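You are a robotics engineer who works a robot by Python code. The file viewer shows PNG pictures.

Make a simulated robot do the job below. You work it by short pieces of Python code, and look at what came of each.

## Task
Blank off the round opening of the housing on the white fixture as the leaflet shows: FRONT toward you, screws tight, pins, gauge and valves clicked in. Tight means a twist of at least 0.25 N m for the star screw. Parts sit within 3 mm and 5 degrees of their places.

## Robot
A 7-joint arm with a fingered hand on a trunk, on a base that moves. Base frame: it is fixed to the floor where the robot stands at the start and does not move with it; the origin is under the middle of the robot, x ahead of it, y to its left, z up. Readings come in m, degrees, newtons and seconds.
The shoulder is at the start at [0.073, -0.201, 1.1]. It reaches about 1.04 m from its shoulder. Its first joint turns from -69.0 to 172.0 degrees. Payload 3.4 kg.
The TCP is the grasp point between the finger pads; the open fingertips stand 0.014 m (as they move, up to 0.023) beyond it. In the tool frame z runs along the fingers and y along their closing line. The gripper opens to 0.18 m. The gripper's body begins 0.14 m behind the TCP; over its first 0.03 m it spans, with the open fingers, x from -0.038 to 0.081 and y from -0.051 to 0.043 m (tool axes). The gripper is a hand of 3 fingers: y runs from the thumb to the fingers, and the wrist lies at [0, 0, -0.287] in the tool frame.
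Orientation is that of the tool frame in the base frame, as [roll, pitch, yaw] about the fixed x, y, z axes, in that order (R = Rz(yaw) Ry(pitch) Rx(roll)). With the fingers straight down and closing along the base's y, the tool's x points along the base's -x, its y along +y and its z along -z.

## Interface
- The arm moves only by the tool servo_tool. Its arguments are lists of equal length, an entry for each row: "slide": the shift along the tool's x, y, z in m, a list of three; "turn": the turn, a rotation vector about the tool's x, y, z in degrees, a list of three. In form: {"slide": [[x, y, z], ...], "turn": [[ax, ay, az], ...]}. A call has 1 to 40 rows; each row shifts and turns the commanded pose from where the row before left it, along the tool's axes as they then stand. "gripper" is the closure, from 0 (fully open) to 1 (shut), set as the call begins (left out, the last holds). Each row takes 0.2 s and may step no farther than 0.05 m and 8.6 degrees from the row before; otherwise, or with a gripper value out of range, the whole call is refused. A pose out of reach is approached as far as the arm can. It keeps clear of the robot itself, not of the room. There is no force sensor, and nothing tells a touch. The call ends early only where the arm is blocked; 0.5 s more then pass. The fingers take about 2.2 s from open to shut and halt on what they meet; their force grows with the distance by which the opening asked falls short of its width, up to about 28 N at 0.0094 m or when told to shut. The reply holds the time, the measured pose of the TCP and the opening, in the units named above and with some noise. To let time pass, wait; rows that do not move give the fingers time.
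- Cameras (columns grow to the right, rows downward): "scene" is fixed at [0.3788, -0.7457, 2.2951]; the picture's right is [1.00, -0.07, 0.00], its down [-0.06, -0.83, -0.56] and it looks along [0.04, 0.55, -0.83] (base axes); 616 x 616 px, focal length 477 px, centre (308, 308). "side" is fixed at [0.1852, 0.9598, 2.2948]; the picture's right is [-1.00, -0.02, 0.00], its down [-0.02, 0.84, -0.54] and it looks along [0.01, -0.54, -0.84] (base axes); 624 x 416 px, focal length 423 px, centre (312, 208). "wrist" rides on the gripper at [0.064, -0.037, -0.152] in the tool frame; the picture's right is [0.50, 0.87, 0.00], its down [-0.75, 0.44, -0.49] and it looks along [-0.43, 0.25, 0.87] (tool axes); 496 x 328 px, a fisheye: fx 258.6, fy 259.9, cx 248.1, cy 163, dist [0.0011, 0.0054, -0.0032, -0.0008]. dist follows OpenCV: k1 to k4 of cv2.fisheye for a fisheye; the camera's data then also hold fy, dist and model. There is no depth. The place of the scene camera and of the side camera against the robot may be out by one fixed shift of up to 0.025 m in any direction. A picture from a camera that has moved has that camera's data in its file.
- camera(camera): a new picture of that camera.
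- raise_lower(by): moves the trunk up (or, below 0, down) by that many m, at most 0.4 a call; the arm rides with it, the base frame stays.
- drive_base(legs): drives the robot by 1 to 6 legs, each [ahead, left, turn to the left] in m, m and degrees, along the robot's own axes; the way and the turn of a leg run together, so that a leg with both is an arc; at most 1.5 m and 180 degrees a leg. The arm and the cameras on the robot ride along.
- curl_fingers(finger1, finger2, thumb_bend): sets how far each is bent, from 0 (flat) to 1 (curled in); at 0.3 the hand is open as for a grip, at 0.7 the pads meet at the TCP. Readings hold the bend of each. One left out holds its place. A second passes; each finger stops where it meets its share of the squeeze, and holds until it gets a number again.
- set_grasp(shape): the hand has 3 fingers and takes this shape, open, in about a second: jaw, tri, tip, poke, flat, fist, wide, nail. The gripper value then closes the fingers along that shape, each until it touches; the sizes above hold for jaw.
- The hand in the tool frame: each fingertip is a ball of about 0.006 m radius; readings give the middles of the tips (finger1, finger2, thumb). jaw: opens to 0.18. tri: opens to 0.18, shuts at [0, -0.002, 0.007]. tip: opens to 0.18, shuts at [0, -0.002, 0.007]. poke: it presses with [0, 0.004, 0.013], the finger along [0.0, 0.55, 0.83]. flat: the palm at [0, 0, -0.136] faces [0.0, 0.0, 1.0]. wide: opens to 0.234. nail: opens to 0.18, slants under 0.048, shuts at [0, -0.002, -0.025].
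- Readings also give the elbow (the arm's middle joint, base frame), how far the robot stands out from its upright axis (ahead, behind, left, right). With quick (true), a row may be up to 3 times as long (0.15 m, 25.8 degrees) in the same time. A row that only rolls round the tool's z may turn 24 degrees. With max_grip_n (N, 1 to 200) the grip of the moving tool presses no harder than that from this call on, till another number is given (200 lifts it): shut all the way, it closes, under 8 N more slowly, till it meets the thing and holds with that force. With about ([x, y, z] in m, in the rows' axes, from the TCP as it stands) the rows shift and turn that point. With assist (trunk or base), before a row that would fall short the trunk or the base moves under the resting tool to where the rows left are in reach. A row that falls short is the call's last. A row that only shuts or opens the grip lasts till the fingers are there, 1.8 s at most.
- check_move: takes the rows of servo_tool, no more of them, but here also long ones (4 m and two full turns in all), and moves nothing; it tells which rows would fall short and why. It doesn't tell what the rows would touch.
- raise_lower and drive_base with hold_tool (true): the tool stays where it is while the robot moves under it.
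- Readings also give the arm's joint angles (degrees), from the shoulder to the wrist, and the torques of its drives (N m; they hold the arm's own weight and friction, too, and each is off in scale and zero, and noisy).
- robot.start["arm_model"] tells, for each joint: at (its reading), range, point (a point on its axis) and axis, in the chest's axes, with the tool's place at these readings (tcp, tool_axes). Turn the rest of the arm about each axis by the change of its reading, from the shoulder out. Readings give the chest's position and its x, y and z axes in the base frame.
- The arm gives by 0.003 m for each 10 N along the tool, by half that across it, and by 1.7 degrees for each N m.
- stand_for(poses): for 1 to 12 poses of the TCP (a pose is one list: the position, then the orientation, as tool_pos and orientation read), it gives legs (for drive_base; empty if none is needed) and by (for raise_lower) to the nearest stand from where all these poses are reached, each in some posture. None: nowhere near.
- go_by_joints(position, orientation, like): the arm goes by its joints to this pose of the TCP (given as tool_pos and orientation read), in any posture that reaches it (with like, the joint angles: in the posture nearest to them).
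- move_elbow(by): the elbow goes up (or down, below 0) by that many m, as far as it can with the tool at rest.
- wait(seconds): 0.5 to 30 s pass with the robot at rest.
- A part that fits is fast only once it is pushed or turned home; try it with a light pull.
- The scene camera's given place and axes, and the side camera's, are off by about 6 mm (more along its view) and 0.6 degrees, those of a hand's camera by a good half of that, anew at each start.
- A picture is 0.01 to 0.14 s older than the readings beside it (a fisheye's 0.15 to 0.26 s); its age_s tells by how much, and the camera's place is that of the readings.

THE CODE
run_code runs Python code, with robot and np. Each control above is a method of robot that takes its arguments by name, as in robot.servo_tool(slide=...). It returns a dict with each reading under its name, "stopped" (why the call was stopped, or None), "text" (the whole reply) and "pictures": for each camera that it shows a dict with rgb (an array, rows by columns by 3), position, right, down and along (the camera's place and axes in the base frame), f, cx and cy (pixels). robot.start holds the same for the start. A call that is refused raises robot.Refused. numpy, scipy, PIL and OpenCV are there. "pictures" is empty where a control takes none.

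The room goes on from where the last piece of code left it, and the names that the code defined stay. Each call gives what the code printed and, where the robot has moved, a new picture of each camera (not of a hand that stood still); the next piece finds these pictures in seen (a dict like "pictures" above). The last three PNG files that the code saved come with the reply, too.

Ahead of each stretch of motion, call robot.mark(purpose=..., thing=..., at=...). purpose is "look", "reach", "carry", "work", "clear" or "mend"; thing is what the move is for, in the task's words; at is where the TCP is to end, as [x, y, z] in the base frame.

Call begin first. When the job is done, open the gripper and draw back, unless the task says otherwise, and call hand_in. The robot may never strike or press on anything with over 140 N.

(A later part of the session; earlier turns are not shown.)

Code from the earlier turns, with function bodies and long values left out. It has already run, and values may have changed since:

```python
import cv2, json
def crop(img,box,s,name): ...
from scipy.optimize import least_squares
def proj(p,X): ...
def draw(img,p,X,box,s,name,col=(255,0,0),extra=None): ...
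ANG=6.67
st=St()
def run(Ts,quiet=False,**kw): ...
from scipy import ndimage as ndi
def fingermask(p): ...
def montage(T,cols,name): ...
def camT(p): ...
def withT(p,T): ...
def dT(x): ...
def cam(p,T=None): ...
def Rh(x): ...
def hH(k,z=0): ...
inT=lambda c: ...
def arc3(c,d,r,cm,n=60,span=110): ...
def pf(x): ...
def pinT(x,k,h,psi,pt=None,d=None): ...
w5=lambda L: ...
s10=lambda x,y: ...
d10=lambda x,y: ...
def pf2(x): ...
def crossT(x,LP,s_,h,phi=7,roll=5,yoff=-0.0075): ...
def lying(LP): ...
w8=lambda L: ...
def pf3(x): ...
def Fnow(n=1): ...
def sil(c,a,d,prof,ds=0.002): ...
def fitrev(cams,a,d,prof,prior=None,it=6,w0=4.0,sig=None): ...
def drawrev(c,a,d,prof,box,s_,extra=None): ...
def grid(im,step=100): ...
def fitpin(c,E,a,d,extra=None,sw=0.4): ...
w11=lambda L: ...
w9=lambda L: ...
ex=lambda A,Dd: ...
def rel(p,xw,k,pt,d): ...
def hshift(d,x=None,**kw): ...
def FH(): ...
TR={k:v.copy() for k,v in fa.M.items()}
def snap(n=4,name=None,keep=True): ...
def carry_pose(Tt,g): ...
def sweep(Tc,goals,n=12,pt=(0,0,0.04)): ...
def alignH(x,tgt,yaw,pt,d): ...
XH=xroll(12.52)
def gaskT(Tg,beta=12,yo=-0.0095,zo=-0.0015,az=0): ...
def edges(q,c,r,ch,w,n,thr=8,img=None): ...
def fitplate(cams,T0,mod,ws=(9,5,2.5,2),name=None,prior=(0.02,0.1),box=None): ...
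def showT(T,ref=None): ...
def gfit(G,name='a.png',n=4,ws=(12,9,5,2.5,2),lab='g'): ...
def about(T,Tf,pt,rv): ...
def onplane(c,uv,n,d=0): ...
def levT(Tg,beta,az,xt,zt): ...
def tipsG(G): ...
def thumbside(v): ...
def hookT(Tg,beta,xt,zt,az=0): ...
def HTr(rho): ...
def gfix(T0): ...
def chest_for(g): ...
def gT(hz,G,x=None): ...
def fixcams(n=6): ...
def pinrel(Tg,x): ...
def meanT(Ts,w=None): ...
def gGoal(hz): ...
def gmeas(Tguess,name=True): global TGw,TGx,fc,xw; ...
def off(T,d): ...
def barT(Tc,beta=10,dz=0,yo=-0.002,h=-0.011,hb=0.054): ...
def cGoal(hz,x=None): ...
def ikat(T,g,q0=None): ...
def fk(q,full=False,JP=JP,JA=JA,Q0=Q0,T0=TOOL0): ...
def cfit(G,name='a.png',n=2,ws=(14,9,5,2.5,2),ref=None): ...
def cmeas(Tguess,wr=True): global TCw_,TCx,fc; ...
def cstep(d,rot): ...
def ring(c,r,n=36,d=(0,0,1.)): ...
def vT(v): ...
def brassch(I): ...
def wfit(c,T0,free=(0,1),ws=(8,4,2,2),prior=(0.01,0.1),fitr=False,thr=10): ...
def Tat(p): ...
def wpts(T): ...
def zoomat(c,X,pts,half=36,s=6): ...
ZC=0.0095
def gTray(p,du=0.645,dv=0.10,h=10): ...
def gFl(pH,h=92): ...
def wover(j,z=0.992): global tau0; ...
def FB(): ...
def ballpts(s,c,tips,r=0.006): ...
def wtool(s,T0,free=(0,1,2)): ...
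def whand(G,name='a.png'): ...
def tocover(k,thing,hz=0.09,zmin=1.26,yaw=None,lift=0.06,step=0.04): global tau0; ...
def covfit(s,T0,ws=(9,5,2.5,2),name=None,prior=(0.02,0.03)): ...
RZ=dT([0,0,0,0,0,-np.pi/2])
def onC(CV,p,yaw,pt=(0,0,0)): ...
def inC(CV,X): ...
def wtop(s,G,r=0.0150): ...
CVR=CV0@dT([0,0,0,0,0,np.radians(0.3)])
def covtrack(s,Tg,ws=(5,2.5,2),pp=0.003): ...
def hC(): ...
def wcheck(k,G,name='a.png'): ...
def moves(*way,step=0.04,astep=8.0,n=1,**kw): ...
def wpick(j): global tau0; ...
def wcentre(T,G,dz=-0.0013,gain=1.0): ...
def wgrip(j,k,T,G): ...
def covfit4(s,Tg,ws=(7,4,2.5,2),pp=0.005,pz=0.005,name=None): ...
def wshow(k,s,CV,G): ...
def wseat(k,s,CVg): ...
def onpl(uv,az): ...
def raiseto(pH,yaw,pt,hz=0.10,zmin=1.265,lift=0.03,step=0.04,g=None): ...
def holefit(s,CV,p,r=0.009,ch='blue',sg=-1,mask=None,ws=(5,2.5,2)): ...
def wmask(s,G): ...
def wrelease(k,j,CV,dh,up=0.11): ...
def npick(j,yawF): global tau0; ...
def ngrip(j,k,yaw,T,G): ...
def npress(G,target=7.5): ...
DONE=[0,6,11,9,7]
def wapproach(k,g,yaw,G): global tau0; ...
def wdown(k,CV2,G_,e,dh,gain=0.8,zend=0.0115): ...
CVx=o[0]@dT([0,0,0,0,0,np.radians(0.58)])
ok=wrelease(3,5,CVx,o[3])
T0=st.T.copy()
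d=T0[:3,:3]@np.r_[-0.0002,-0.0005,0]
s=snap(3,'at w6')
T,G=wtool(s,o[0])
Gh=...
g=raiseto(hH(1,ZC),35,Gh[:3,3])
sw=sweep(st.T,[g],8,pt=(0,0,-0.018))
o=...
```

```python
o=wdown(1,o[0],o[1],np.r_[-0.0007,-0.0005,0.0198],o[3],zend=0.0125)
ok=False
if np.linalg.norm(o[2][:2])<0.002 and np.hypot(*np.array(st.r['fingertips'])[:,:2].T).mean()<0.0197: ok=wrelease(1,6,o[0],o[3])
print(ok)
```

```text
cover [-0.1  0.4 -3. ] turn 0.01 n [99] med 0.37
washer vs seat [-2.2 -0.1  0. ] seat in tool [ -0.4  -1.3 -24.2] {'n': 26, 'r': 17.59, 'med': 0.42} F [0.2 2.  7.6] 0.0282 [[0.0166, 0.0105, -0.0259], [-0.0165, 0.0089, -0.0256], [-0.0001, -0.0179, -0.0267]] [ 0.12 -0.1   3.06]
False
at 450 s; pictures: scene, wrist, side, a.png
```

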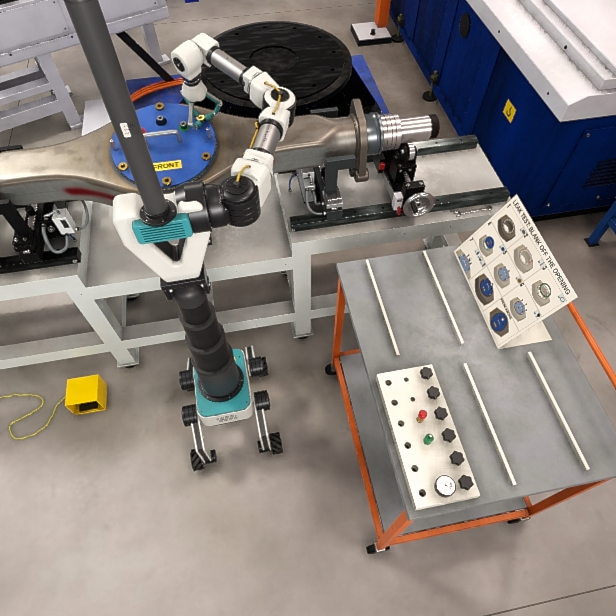

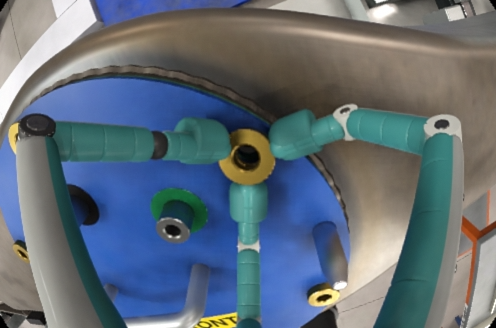

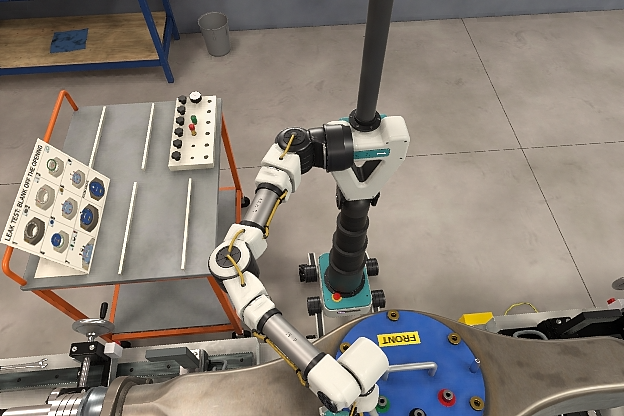

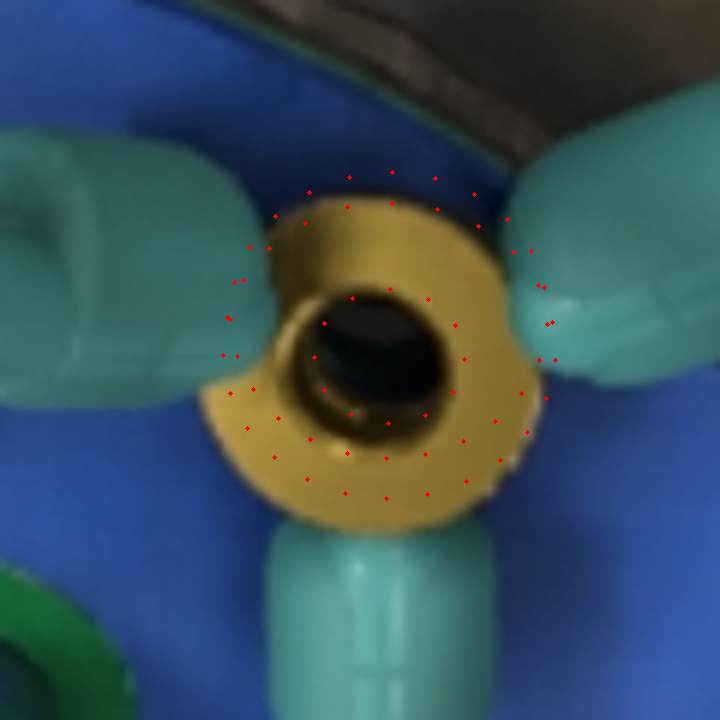

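```python
def wtop5(s,T,r=0.0161,ri=0.0078):
    c=cam(s); im=brassch(c['rgb']); fm=fingermask(c); im[fm]=np.nan; im2=c['rgb'].astype(np.float32)[...,0].copy(); im2[fm]=np.nan; T0=T.copy()
    for w in (6,4,2.5,2):
        q=withT(c,np.linalg.inv(T)@camT(c)); A=edges(q,(0,0,0),r,None,w,90,thr=10,img=im); B=edges(q,(0,0,0),ri,None,w,40,thr=8,img=-im2); P,E,N=[np.vstack([a,b]) for a,b in zip(A,B)]
        def f(x):
            Tx=T@dT(np.r_[x,0]); d0=np.linalg.inv(T0)@Tx; return np.r_[((proj(c,P@Tx[:3,:3].T+Tx[:3,3])-E)*N).sum(1)/0.3,d0[:3,3]/0.005,d0[:2,2]/0.3]
        s_=least_squares(f,np.zeros(5),loss='cauchy',x_scale=[1e-3]*3+[.05]*2); T=T@dT(np.r_[s_.x,0])
    print('n',len(A[0]),len(B[0]),'med',round(float(np.median(np.abs(s_.fun)))*.3,2)); return T
s=st.views[-1]; CV=o[0]; dh=o[3]; Tg=CV@RZ@Tat(hH(1,0.008)+dh)
ims=[]
for rv in ([0,0,0],[-0.25,0,0]):
    T=wtop5(s,Tg@dT(np.r_[-0.002,0,0.003,rv])); D=np.linalg.inv(Tg)@T; print('top',np.round(D[:3,3]*1000,1),'normal',D[:3,2].round(2),'collar end',np.round((D@[0,0,-0.0115,1])[:3]*1000,1)); ims.append(zoomat(cam(s),T[:3,3],wpts(T),50,8))
print('tips',[np.round((np.linalg.inv(Tg)@s['T']@np.r_[t,1])[:3]*1000,1).tolist() for t in st.r['fingertips']])
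montage(ims,2,'a.png')
```

```text
n 39 36 med 0.21
top [-1.   2.8  6.4] normal [-0.05  0.27  0.96] collar end [-0.4 -0.4 -4.7]
n 39 36 med 0.18
top [-1.   2.8  6.4] normal [-0.05  0.28  0.96] collar end [-0.4 -0.4 -4.6]
tips [[18.5, -0.1, 1.6], [-9.6, -17.6, 1.4], [-11.4, 13.7, 2.5]]
at 450 s; pictures: a.png
```

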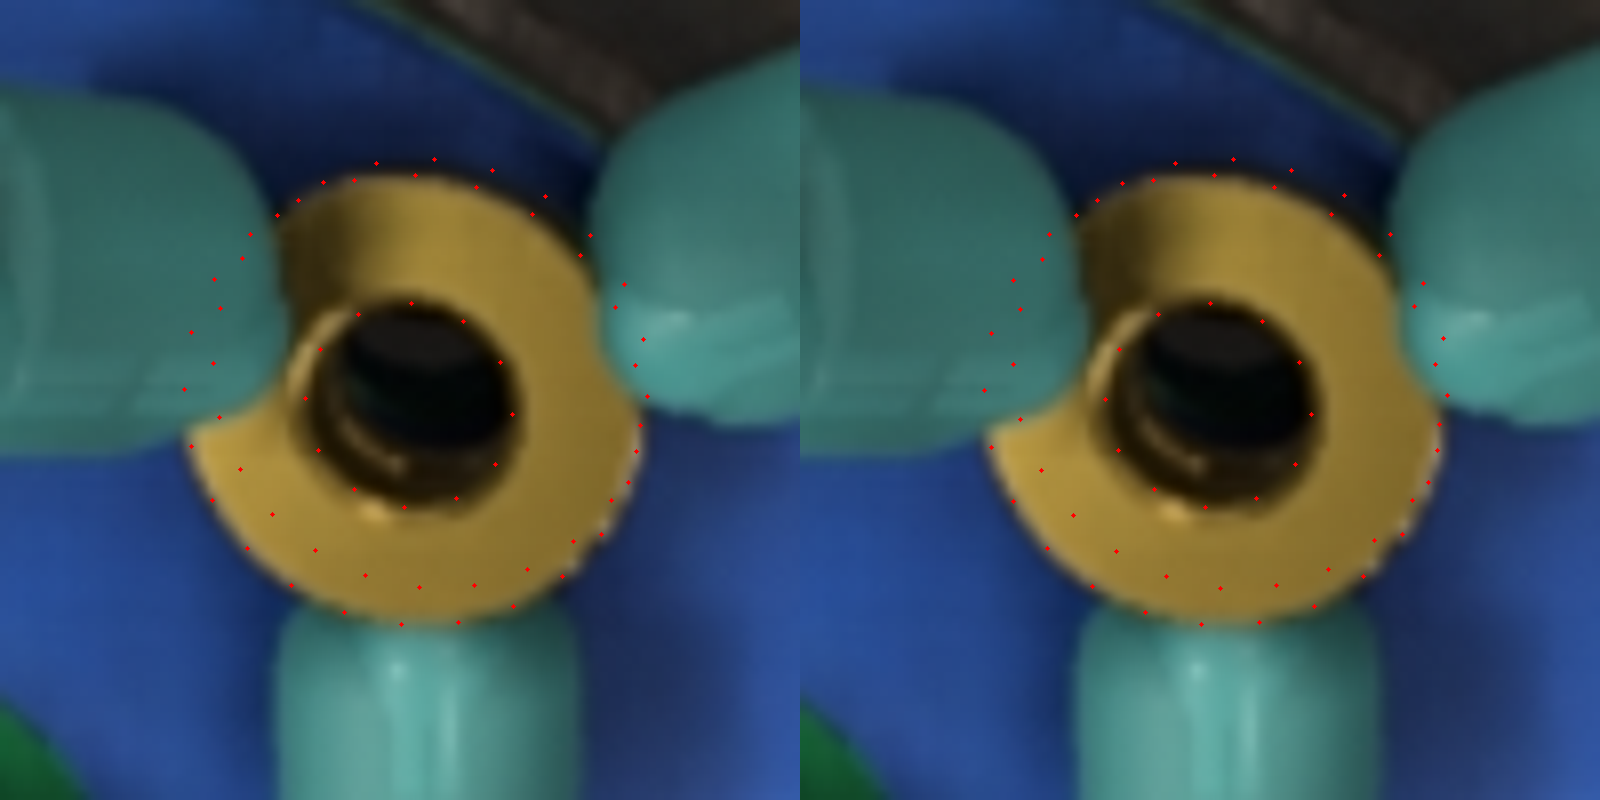

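```python
n_=Rh(XH)[:,2]; T0=off(st.T,Rh(XH)@[0,0.0006,0])
run([T0,off(T0,n_*0.002),off(T0,n_*0.003),off(T0,n_*0.003)],gripper=0.775,quiet=True)
s=snap(3,'w6 released'); CV=covfit4(s,CV,pp=0.003,pz=0.001); Tg=CV@RZ@Tat(hH(1,0.008)+dh)
T=wtop5(s,Tg); D=np.linalg.inv(Tg)@T; print('top',np.round(D[:3,3]*1000,1),'normal',D[:3,2].round(2),FH().round(1)); T_,G_=wtop(s,np.linalg.inv(s['T'])@Tg); print(np.round((np.linalg.inv(Tg)@T_)[:3,3]*1000,1),wtop.info)
montage([zoomat(cam(s),T[:3,3],wpts(Tg),50,7),zoomat(cam(s),T[:3,3],None,50,7)],2,'a.png')
```

```text
cover [0.3 0.7 2.8] turn 0.01 n [91] med 0.42
n 81 40 med 0.17
top [-0.3 -0.6  0.6] normal [0.02 0.08 1.  ] [-1.   0.2 -2.3]
[-0.4 -0.9  0. ] {'n': 54, 'r': 16.45, 'med': 0.3}
at 454 s; pictures: scene, wrist, side, a.png
```

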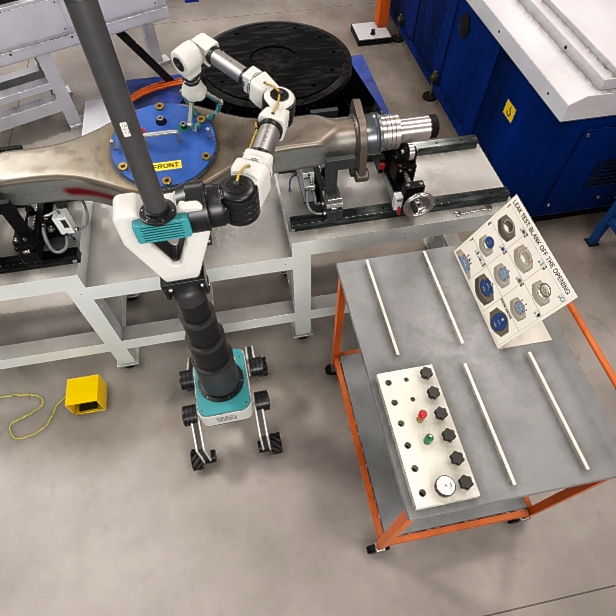

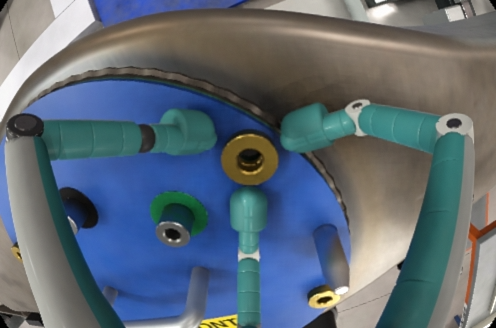

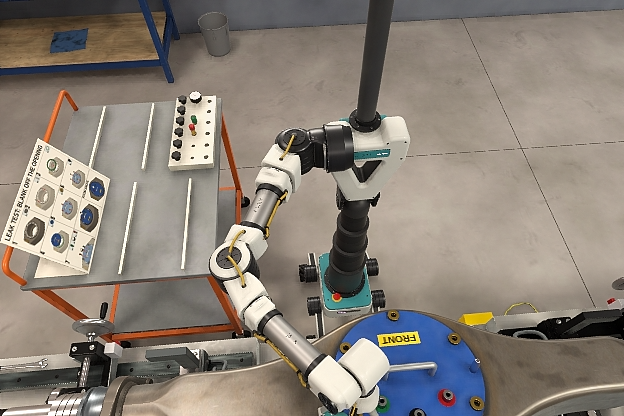

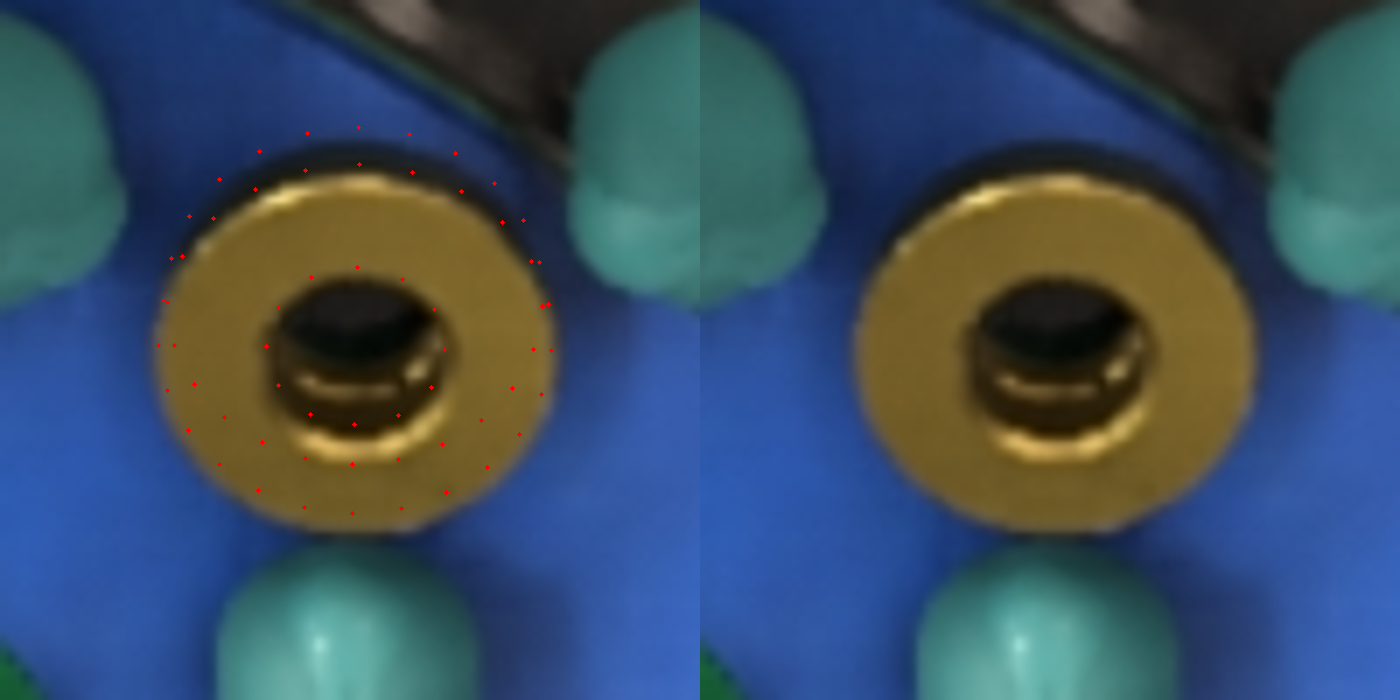

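```python
robot.mark(purpose='clear',thing='washer 6',at=(st.T[:3,3]+Rh(XH)[:,2]*0.12).round(3).tolist())
moves(off(st.T,Rh(XH)[:,2]*0.12),step=0.035); DONE.append(1)
rel=[v for v in st.views if v['name'] in('w1 released','w2 released','w released','w6 released')]
for v,k in zip(rel,(11,9,7,5,3,1)):
    covfit4.skip=DONE; CVv=covfit4(v,CVR,pz=0.0005); Tg=CVv@RZ@Tat(hH(k,0.008)); T=wtop5(v,Tg); G=np.linalg.inv(v['T'])@T; print(k,'normal in tool',G[:3,2].round(3),'top',np.round((np.linalg.inv(Tg)@T)[:3,3]*1000,1))
s=snap(3,'washers from above'); CV=covfit4(s,CVR); c=cam(s)
P=np.vstack([wpts(CV@RZ@Tat(hH(k,0.008)))[:24] for k in (1,3,5,7,9,11)]); draw(s['rgb'],c,P,(0,0,496,328),3,'a.png')
fc=fixcams(10); P=np.vstack([wpts(CVR@RZ@Tat(hH(k,0.008)))[:24:2] for k in (1,3,5,7,9,11)])
draw(fc[0]['rgb'],fc[0],P,(100,90,230,200),9,'b.png')
```

```text
cover [-0.3  0.2 -1.5] turn 0.3 n [62] med 0.08
n 90 40 med 0.17
11 normal in tool [ 0.052 -0.08  -0.995] top [-0.5  1.1  2.1]
  cover [-1.9  0.8  1.3] turn 0.3 n [71] med 0.06
n 90 38 med 0.23
9 normal in tool [ 0.03  -0.006 -1.   ] top [-1.2  1.9  1.9]
  cover [-1.8  0.4  1.7] turn 0.3 n [58] med 0.09
n 86 40 med 0.21
7 normal in tool [ 0.069 -0.049 -0.996] top [-0.7  2.   1.5]
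  cover [-0.2  1.9  2.3] turn 0.3 n [106] med 0.32
n 81 40 med 0.17
5 normal in tool [ 0.04  -0.066 -0.997] top [0.8 0.7 0.8]
  cover [0.4 2.2 2.2] turn 0.3 n [95] med 0.27
n 90 40 med 0.17
3 normal in tool [ 0.077 -0.006 -0.997] top [ 0.2 -1.2  1.6]
  cover [0.3 0.7 2.7] turn 0.3 n [89] med 0.35
n 80 40 med 0.17
1 normal in tool [ 0.054 -0.051 -0.997] top [-0.5 -2.1  0.7]
  cover [-2.4  1.6  3.1] turn 0.3 n [174] med 0.16
at 456 s; pictures: scene, wrist, side, a.png, b.png
```

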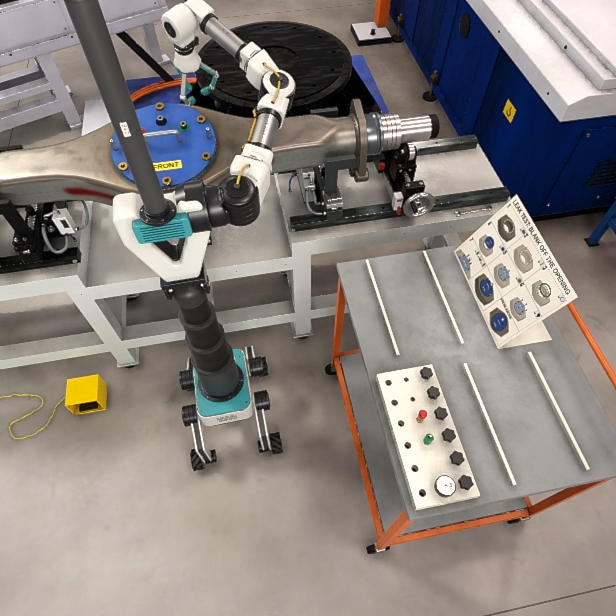

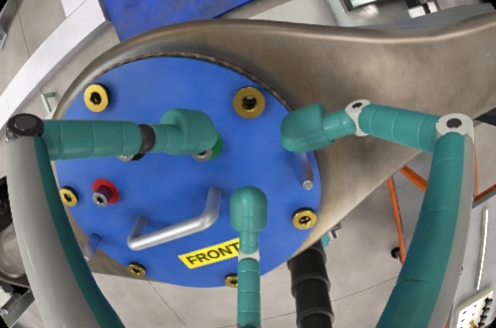

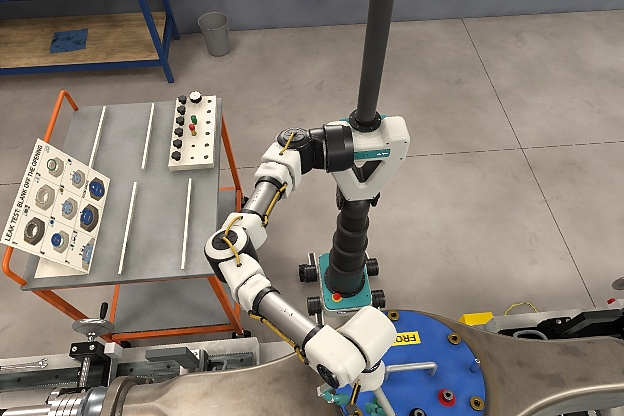

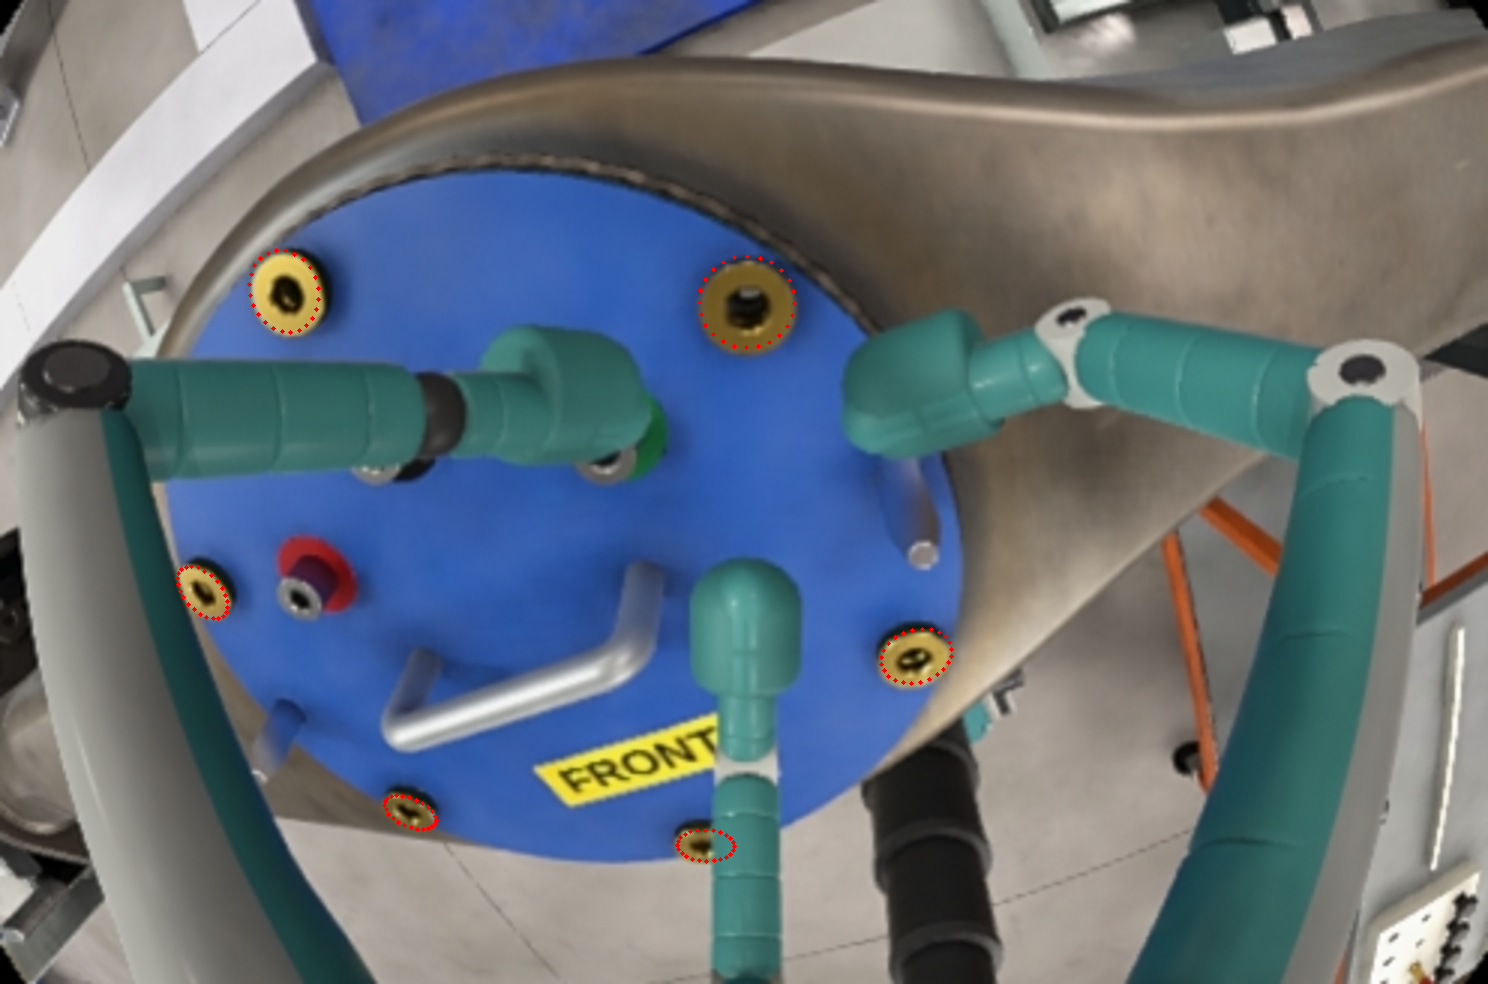

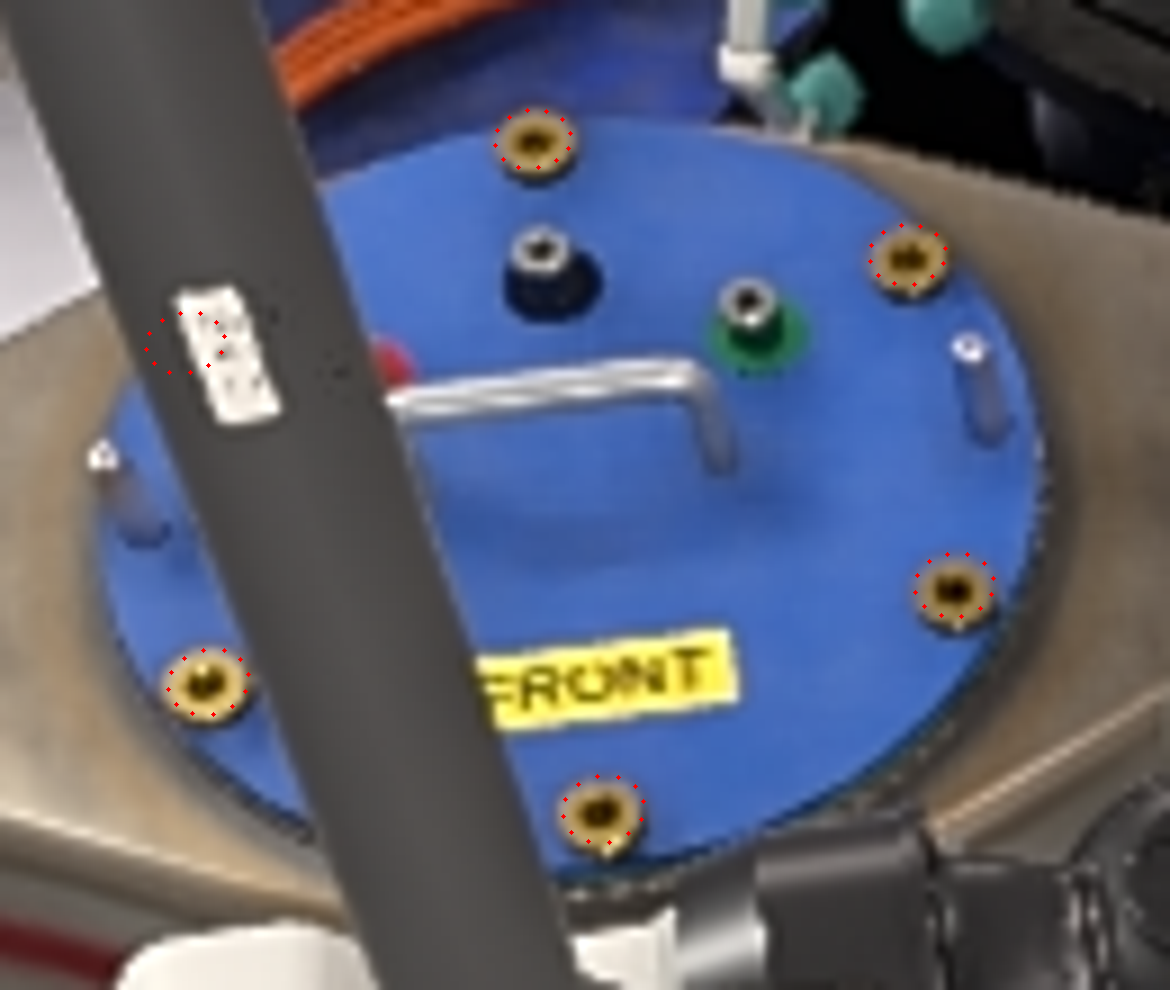

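```python
for j in range(1,7): TR['s%d'%j]=np.r_[TR['w%d'%j][:2]+[0.116,0.0136],0.96]
cand=[]
for i,v in enumerate(st.views):
    c=cam(v,vT(v))
    for j in range(1,7):
        X=TR['s%d'%j]; d=np.linalg.norm(X-c['position']); uv=proj(c,X)[0]; R=0.024*258/d
        if d<0.22 and R<uv[0]<496-R and R<uv[1]<328-R: cand.append((round(d,3),i,j,uv.round(),round(float(np.degrees(np.arccos((c['position']-X)[2]/d))))))
for c_ in cand: print(c_)
```

```text
(np.float64(0.155), 5, 1, array([190.,  63.]), 14)
(np.float64(0.155), 6, 1, array([194.,  61.]), 14)
(np.float64(0.154), 7, 1, array([194.,  61.]), 13)
(np.float64(0.211), 60, 1, array([184., 225.]), 45)
(np.float64(0.177), 60, 2, array([160., 152.]), 32)
(np.float64(0.163), 60, 3, array([136.,  54.]), 24)
(np.float64(0.212), 61, 1, array([182., 226.]), 45)
(np.float64(0.178), 61, 2, array([158., 153.]), 33)
(np.float64(0.164), 61, 3, array([134.,  56.]), 24)
(np.float64(0.164), 167, 4, array([455.,  58.]), 44)
(np.float64(0.206), 170, 4, array([406.,  46.]), 34)
(np.float64(0.165), 176, 5, array([455.,  59.]), 44)
(np.float64(0.204), 179, 5, array([407.,  46.]), 34)
(np.float64(0.156), 184, 5, array([435.,  71.]), 41)
(np.float64(0.191), 184, 6, array([449., 164.]), 52)
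(np.float64(0.144), 185, 5, array([453.,  81.]), 45)
(np.float64(0.182), 185, 6, array([462., 178.]), 56)
(np.float64(0.199), 187, 5, array([390.,  58.]), 31)
at 456 s; pictures: none, as the robot has not moved
```

```python
ims=[]
for i,j in ((5,1),(60,2),(60,3),(167,4),(185,5),(176,5)):
    v=st.views[i]; c=cam(v,vT(v)); X=TR['s%d'%j]
    im=v['rgb'].astype(float); c2_=dict(c); c2_['rgb']=np.clip(255*(im/255)**0.55,0,255).astype(np.uint8)
    ims.append(zoomat(c2_,X-[0,0,0.006],np.vstack([ring(X,0.021,24),ring(np.r_[X[:2],0.935],0.010,12)]),50,6))
montage(ims,3,'a.png')
v=st.views[122]; crop(np.clip(255*(v['rgb']/255.)**0.6,0,255).astype(np.uint8),(310,130,496,328),6,'b.png')
```

```text
at 456 s; pictures: a.png, b.png
```

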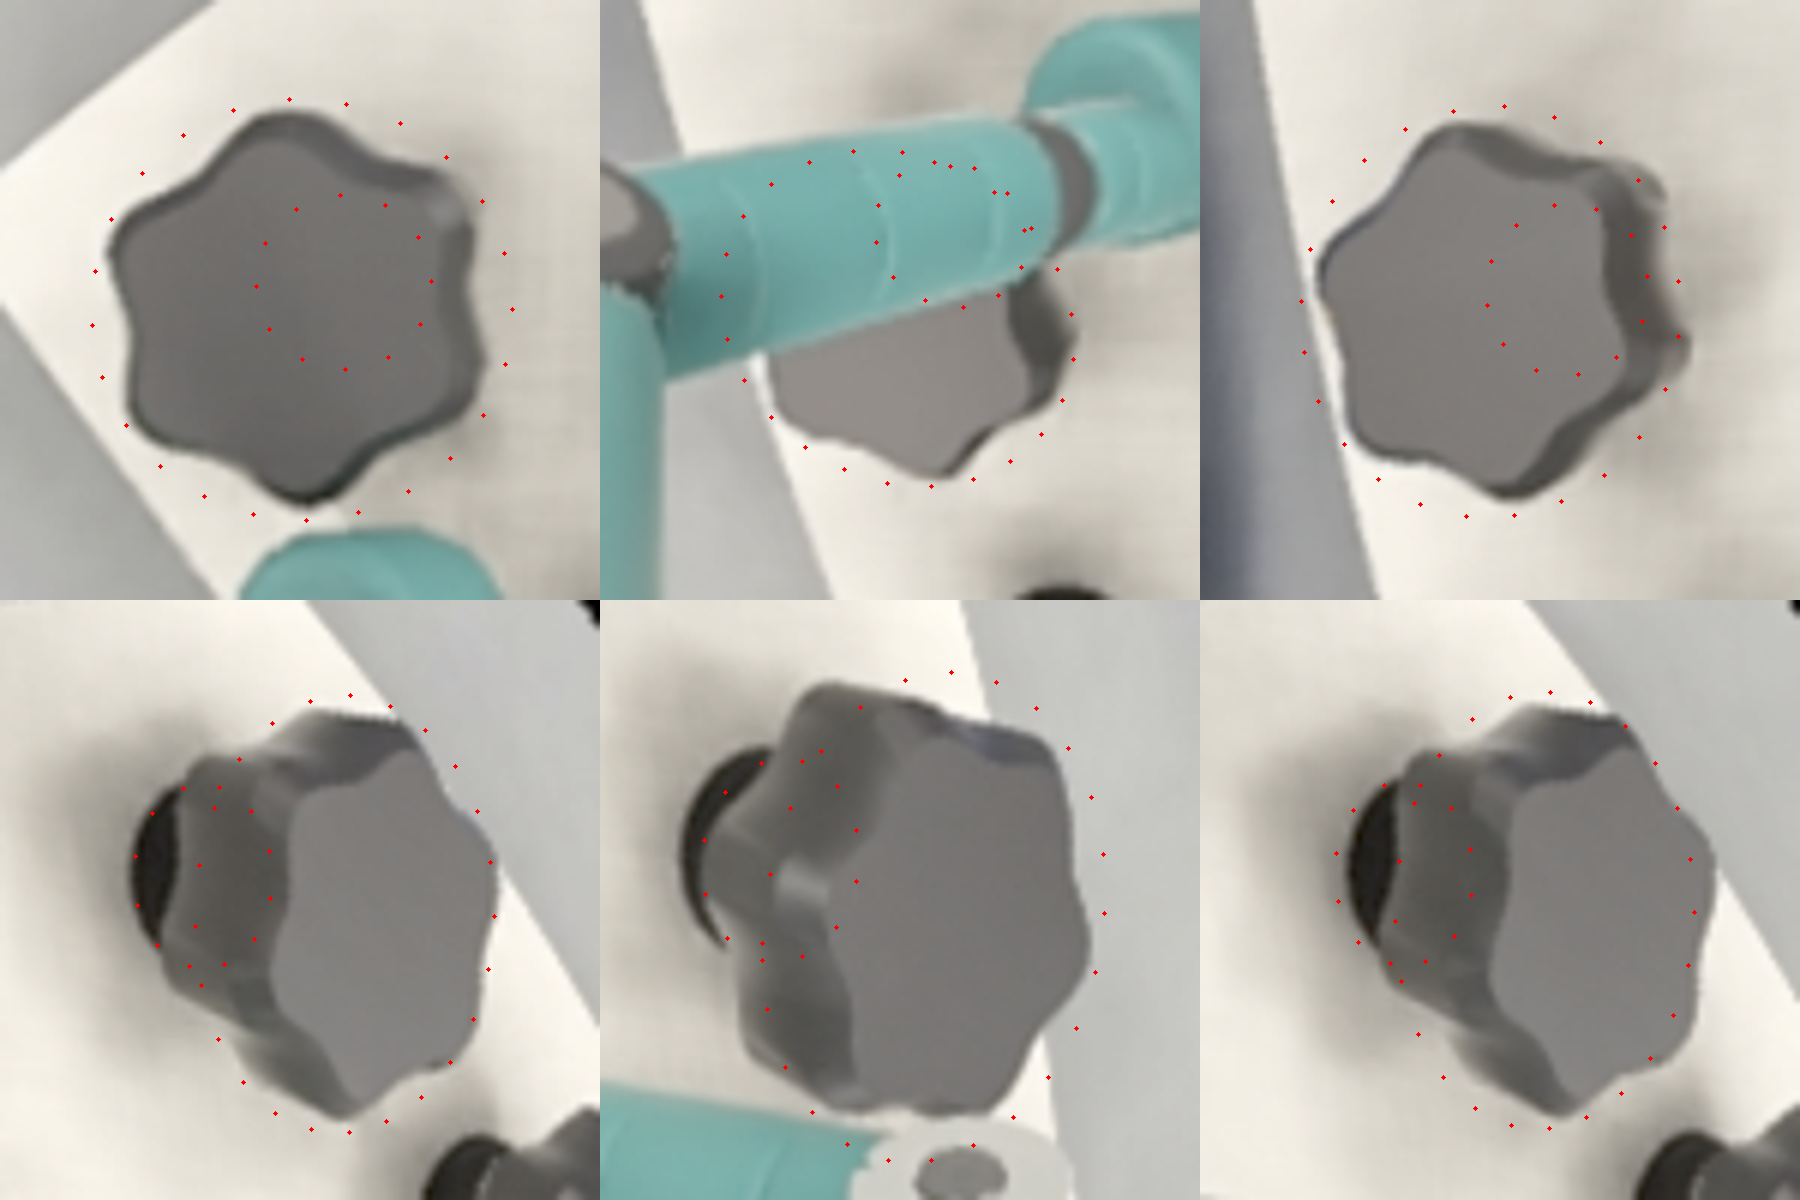

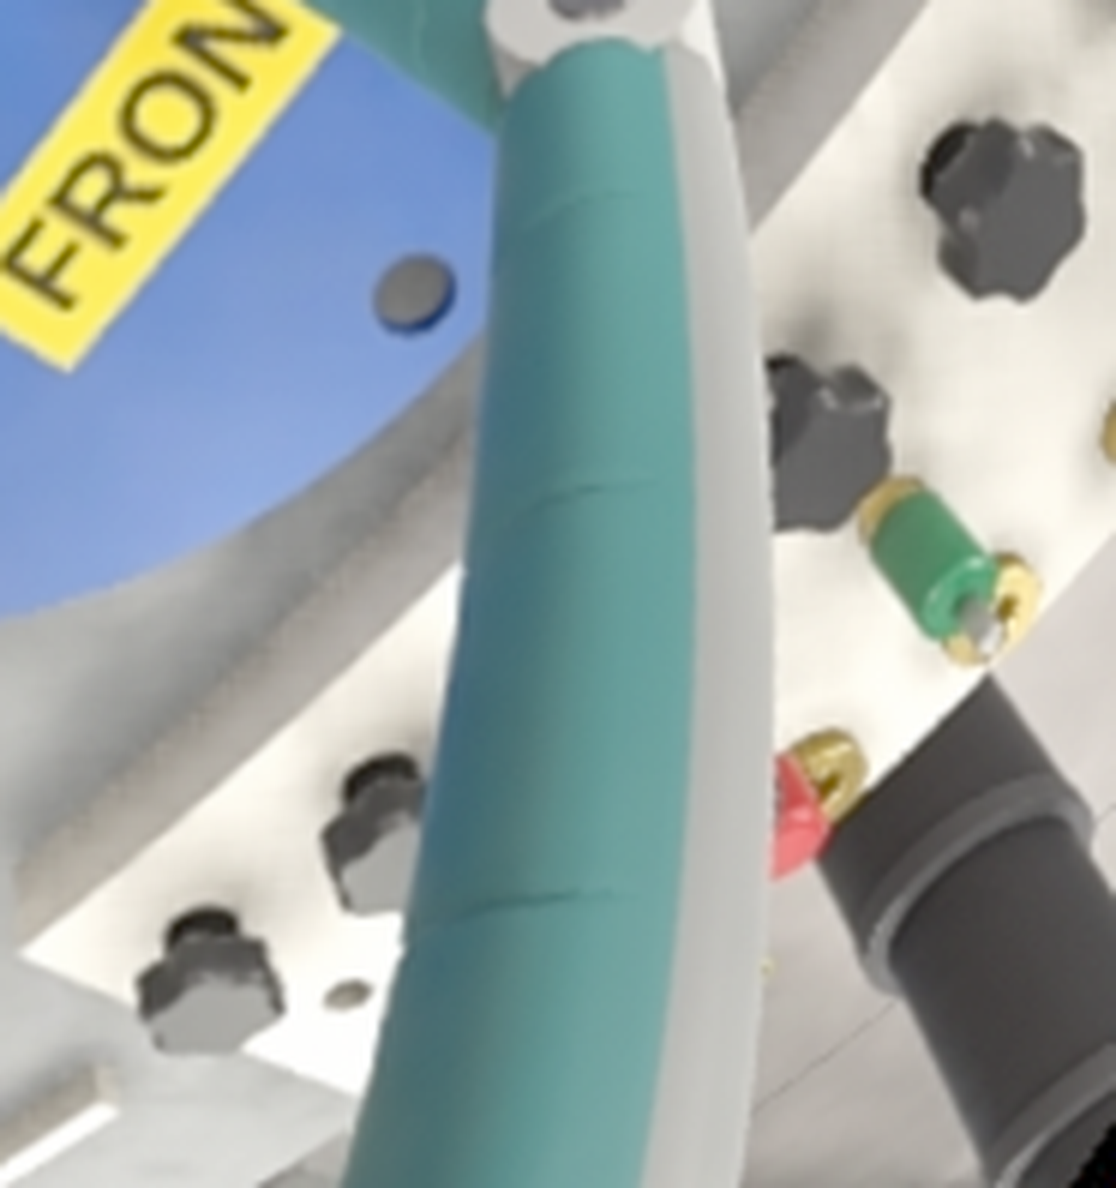

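```python
KN=dict(R=0.0183,A=0.0017,h=0.015,ch=0.0025,st=0.9,rh=0.010,H=0.027,rs=0.006,L=0.0)
def kpts(K,n=72):
    a=np.linspace(0,2*np.pi,n,endpoint=False); r=K['R']+K['A']*np.cos(6*a); U=np.c_[np.cos(a),np.sin(a)]
    rings=[np.c_[U*r[:,None]*K['st'],0*a]]+[np.c_[U*r[:,None],0*a+z] for z in np.linspace(-K['ch'],-K['h'],4)]
    rings+=[np.c_[U*K['rh'],0*a+z] for z in (-K['h'],-K['H'])]
    return np.array(rings)
def ksil(c,T,K,S=4):
    "model points on the outline, with picture normals"
    P=kpts(K); uv=proj(c,P.reshape(-1,3)@T[:3,:3].T+T[:3,3]).reshape(P.shape[:2]+(2,)); o_=np.floor(uv.reshape(-1,2).min(0))-4; sz=((uv.reshape(-1,2).max(0)-o_+5)*S).astype(int)
    m=np.zeros((sz[1],sz[0]),np.uint8); W=np.round((uv-o_)*S*8).astype(np.int32); n=P.shape[1]
    for i in range(len(P)): cv2.fillPoly(m,[W[i]],1,shift=3)
    for i,j in ((0,1),(1,4),(5,6)):
        for k in range(n): cv2.fillConvexPoly(m,np.array([W[i,k],W[i,(k+1)%n],W[j,(k+1)%n],W[j,k]]),1,shift=3)
    sd=ndi.gaussian_filter(ndi.distance_transform_edt(m)-ndi.distance_transform_edt(1-m),1.5); gy,gx=np.gradient(sd); q=(uv.reshape(-1,2)-o_)*S
    sm=lambda A:ndi.map_coordinates(A,[q[:,1],q[:,0]],order=1); ok=sm(sd)<1.7; N=-np.c_[sm(gx),sm(gy)]; ok&=np.linalg.norm(N,axis=1)>0.6
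    return np.nonzero(ok)[0],uv.reshape(-1,2)[ok],N[ok]/np.linalg.norm(N[ok],axis=1,keepdims=True)
def kimg(c):
    I=c['rgb'].astype(np.float32); im=-I.max(-1)
    if c.get('model')=='fisheye': im[fingermask(c)]=np.nan
    return im
def esearch(im,uv,nn,w,thr=6):
    t=np.linspace(-w,w,int(8*w)+1); X=uv[:,None]+nn[:,None]*t[None,:,None]; V=ndi.map_coordinates(im,[X[...,1],X[...,0]],order=1,cval=np.nan)
    G=-ndi.gaussian_filter1d(V,2,axis=1,order=1,mode='nearest')/(t[1]-t[0]); bad=np.isnan(G); G=np.nan_to_num(G); k=G.argmax(1); gm=G.max(1)
    ok=(gm>thr)&(k>1)&(k<len(t)-2)&~(bad&(np.abs(t[None]-t[k][:,None])<2)).any(1)
    Wt=np.clip(G-0.5*gm[:,None],0,None)*(np.abs(t[None]-t[k][:,None])<1.5); te=(Wt*t).sum(1)/np.maximum(Wt.sum(1),1e-9)
    return ok,uv+nn*te[:,None]
def kfit(c,T0,free=(0,1,2,5),ws=(8,5,2.5,2),prior=(0.01,0.1),scan=True,K=None):
    "knob frame: middle of its top face, z up, a lobe on x"
    K=K or KN; im=kimg(c); best=None; free=list(free); P0=kpts(K).reshape(-1,3)
    for a0 in ((0,20,-20) if scan else (0,)):
        T=T0@dT([0,0,0,0,0,np.radians(a0)]); Ts=T.copy()
        for w in ws:
            idx,uv,N=ksil(c,T,K); ok,E=esearch(im,uv,N,w); P,E,N=P0[idx[ok]],E[ok],N[ok]
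            if len(P)<15: T=None; break
            def f(x):
                y=np.zeros(6); y[free]=x; Tx=T@dT(y); d0=np.linalg.inv(Ts)@Tx
                return np.r_[((proj(c,P@Tx[:3,:3].T+Tx[:3,3])-E)*N).sum(1)/0.35,d0[:3,3]/prior[0],d0[:2,2]/prior[1]]
            s_=least_squares(f,np.zeros(len(free)),loss='cauchy' if w<4 else 'soft_l1',x_scale=np.array([1e-3]*3+[.05]*3)[free]); y=np.zeros(6); y[free]=s_.x; T=T@dT(y)
        if T is None: continue
        sc_=np.sum(np.abs(s_.fun[:-5])<1.5)
        if best is None or sc_>best[0]: best=(sc_,T,dict(n=len(P),good=int(sc_),med=round(float(np.median(np.abs(s_.fun[:-5])))*.35,2)),(idx[ok],E,N))
    if best is None: print('kfit failed'); return None
    kfit.info=best[2]; kfit.data=best[3]; return best[1]
def kdraw(c,T,K=None): K=K or KN; return kpts(K).reshape(-1,3)[ksil(c,T,K)[0]][::2]@T[:3,:3].T+T[:3,3]
def kyaw(T): return (np.degrees(np.arctan2(T[1,0],T[0,0]))-ANG+30)%60-30
obs=[(5,1),(7,1),(60,3),(167,4),(185,5),(176,5),(170,4),(187,5)]
for it in range(3):
    D_=[]
    for i,j in obs:
        v=st.views[i]; c=cam(v,vT(v)); T=kfit(c,Tat(np.r_[TR['s%d'%j][:2],0.935+KN['H']])@dT([0,0,0,0,0,np.radians(ANG)]),free=(0,1,5)); D_.append((c,T,kfit.data))
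        if it==2: print(i,j,np.round((T[:3,3]-TR['s%d'%j])*1000,1),round(kyaw(T),1),kfit.info)
    keys=['R','A','h','ch','st','rh','H']; K0=dict(KN)
    def f(x):
        K={**K0,**{k:K0[k]+x[n] for n,k in enumerate(keys)}}; P0=kpts(K).reshape(-1,3); r=[]
        for n,(c,T,(idx,E,N)) in enumerate(D_):
            y=x[7+3*n:10+3*n]; Tx=T@dT([y[0],y[1],x[6],0,0,y[2]]); r.append(((proj(c,P0[idx]@Tx[:3,:3].T+Tx[:3,3])-E)*N).sum(1)/0.35); r.append((Tx[:2,3]-TR['s%d'%obs[n][1]][:2]-x[-2:])/0.0004)
        return np.concatenate(r+[x[:7]/np.array([.003,.003,.003,.002,.05,.003,.005])])
    s_=least_squares(f,np.zeros(9+3*len(obs)),loss='cauchy',x_scale='jac'); KN.update({k:float(K0[k]+s_.x[n]) for n,k in enumerate(keys)}); print({k:round(v,4) for k,v in KN.items()},s_.x[-2:])
ims=[]
for (c,T,_) in D_[:6]: ims.append(zoomat(c,T[:3,3]-[0,0,0.006],kdraw(c,T),50,5))
montage(ims,3,'a.png')
```

```text
{'R': 0.0187, 'A': 0.0017, 'h': 0.0137, 'ch': 0.0023, 'st': 0.9116, 'rh': 0.0104, 'H': 0.024, 'rs': 0.006, 'L': 0.0} [0.002  0.0002]
{'R': 0.019, 'A': 0.0017, 'h': 0.0132, 'ch': 0.0021, 'st': 0.9208, 'rh': 0.0104, 'H': 0.0219, 'rs': 0.006, 'L': 0.0} [0.0038 0.0003]
5 1 [ 0.2  1.9 -3.1] 30.0 {'n': 83, 'good': 80, 'med': 0.16}
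7 1 [ 0.7  2.1 -3.1] 29.9 {'n': 84, 'good': 78, 'med': 0.09}
60 3 [ 2.3  0.3 -3.1] -29.7 {'n': 86, 'good': 73, 'med': 0.18}
167 4 [ 4.5 -5.8 -3.1] 29.8 {'n': 82, 'good': 74, 'med': 0.17}
185 5 [ 3.9 -2.2 -3.1] -30.0 {'n': 67, 'good': 57, 'med': 0.16}
176 5 [ 6.5 -7.6 -3.1] -27.9 {'n': 73, 'good': 51, 'med': 0.33}
170 4 [ 2.8 -6.1 -3.1] -29.4 {'n': 95, 'good': 84, 'med': 0.13}
187 5 [ 3.9 -3.4 -3.1] -30.0 {'n': 106, 'good': 99, 'med': 0.12}
{'R': 0.019, 'A': 0.0017, 'h': 0.0133, 'ch': 0.0021, 'st': 0.9244, 'rh': 0.0104, 'H': 0.0216, 'rs': 0.006, 'L': 0.0} [0.0029 0.0003]
at 456 s; pictures: a.png
```

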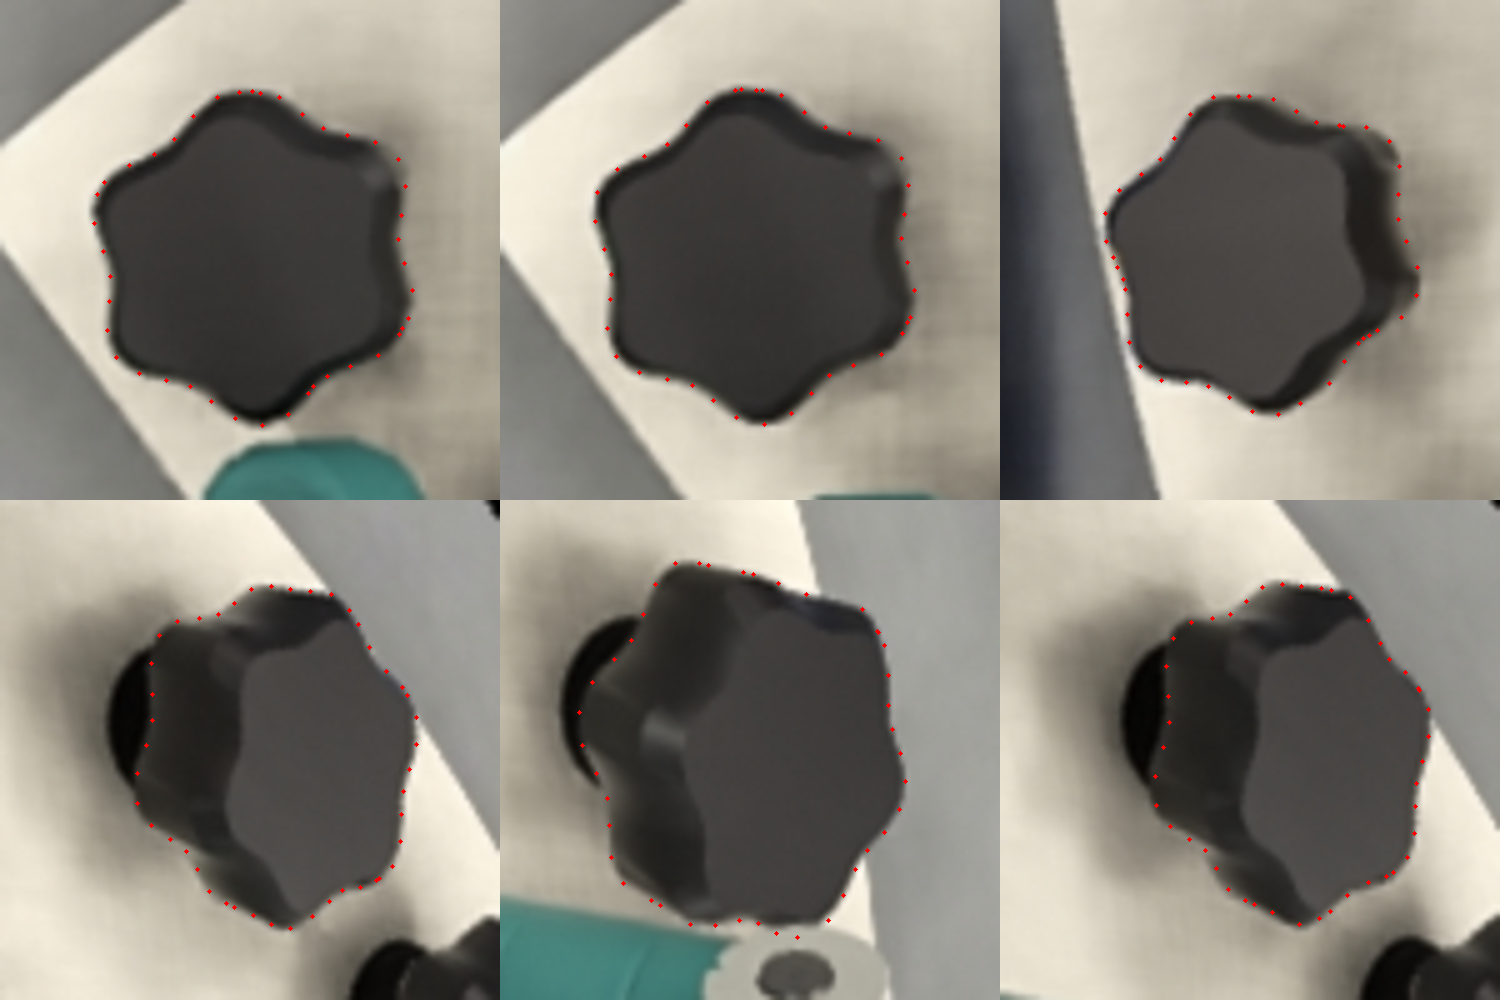

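```python
KN.update(R=0.0181,A=0.0016,h=0.0128,ch=0.002,st=0.92,rh=0.0105,H=0.029)
for it in range(3):
    D_=[]
    for i,j in obs:
        v=st.views[i]; c=cam(v,vT(v)); T=kfit(c,Tat(np.r_[TR['s%d'%j][:2],0.935+KN['H']])@dT([0,0,0,0,0,np.radians(ANG+30)]),free=(0,1,5),scan=False); D_.append((c,T,kfit.data))
        if it==2: print(i,j,np.round((T[:3,3]-TR['s%d'%j])*1000,1),round(kyaw(T),1),kfit.info)
    K0=dict(KN); s_=least_squares(f,np.zeros(9+3*len(obs)),loss='soft_l1',x_scale='jac'); KN.update({k:float(K0[k]+s_.x[n]) for n,k in enumerate(keys)}); print({k:round(v,4) for k,v in KN.items()},s_.x[-2:])
ims=[]
for (c,T,_) in D_[:6]: ims.append(zoomat(c,T[:3,3]-[0,0,0.006],kdraw(c,T),50,4))
montage(ims,3,'a.png')
```

```text
{'R': 0.0181, 'A': 0.0016, 'h': 0.0118, 'ch': 0.001, 'st': 0.9605, 'rh': 0.0113, 'H': 0.0277, 'rs': 0.006, 'L': 0.0} [ 0.0003 -0.0004]
{'R': 0.0181, 'A': 0.0016, 'h': 0.0112, 'ch': 0.0005, 'st': 0.9795, 'rh': 0.0112, 'H': 0.0274, 'rs': 0.006, 'L': 0.0} [ 0.0002 -0.0003]
5 1 [0.3 0.1 2.4] -30.0 {'n': 91, 'good': 85, 'med': 0.17}
7 1 [0.8 0.4 2.4] 29.9 {'n': 88, 'good': 82, 'med': 0.12}
60 3 [-0.7 -0.2  2.4] -29.8 {'n': 109, 'good': 97, 'med': 0.16}
167 4 [ 0.4 -0.4  2.4] 30.0 {'n': 127, 'good': 108, 'med': 0.23}
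185 5 [-1.7  0.6  2.4] -29.8 {'n': 101, 'good': 57, 'med': 0.37}
176 5 [ 2.3 -2.   2.4] -29.8 {'n': 125, 'good': 95, 'med': 0.26}
170 4 [ 0.1 -2.2  2.4] -29.5 {'n': 125, 'good': 100, 'med': 0.22}
187 5 [ 0.2 -1.3  2.4] 29.9 {'n': 120, 'good': 108, 'med': 0.17}
{'R': 0.0181, 'A': 0.0016, 'h': 0.011, 'ch': 0.0003, 'st': 0.9917, 'rh': 0.0112, 'H': 0.0271, 'rs': 0.006, 'L': 0.0} [ 0.0002 -0.0004]
at 456 s; pictures: a.png
```

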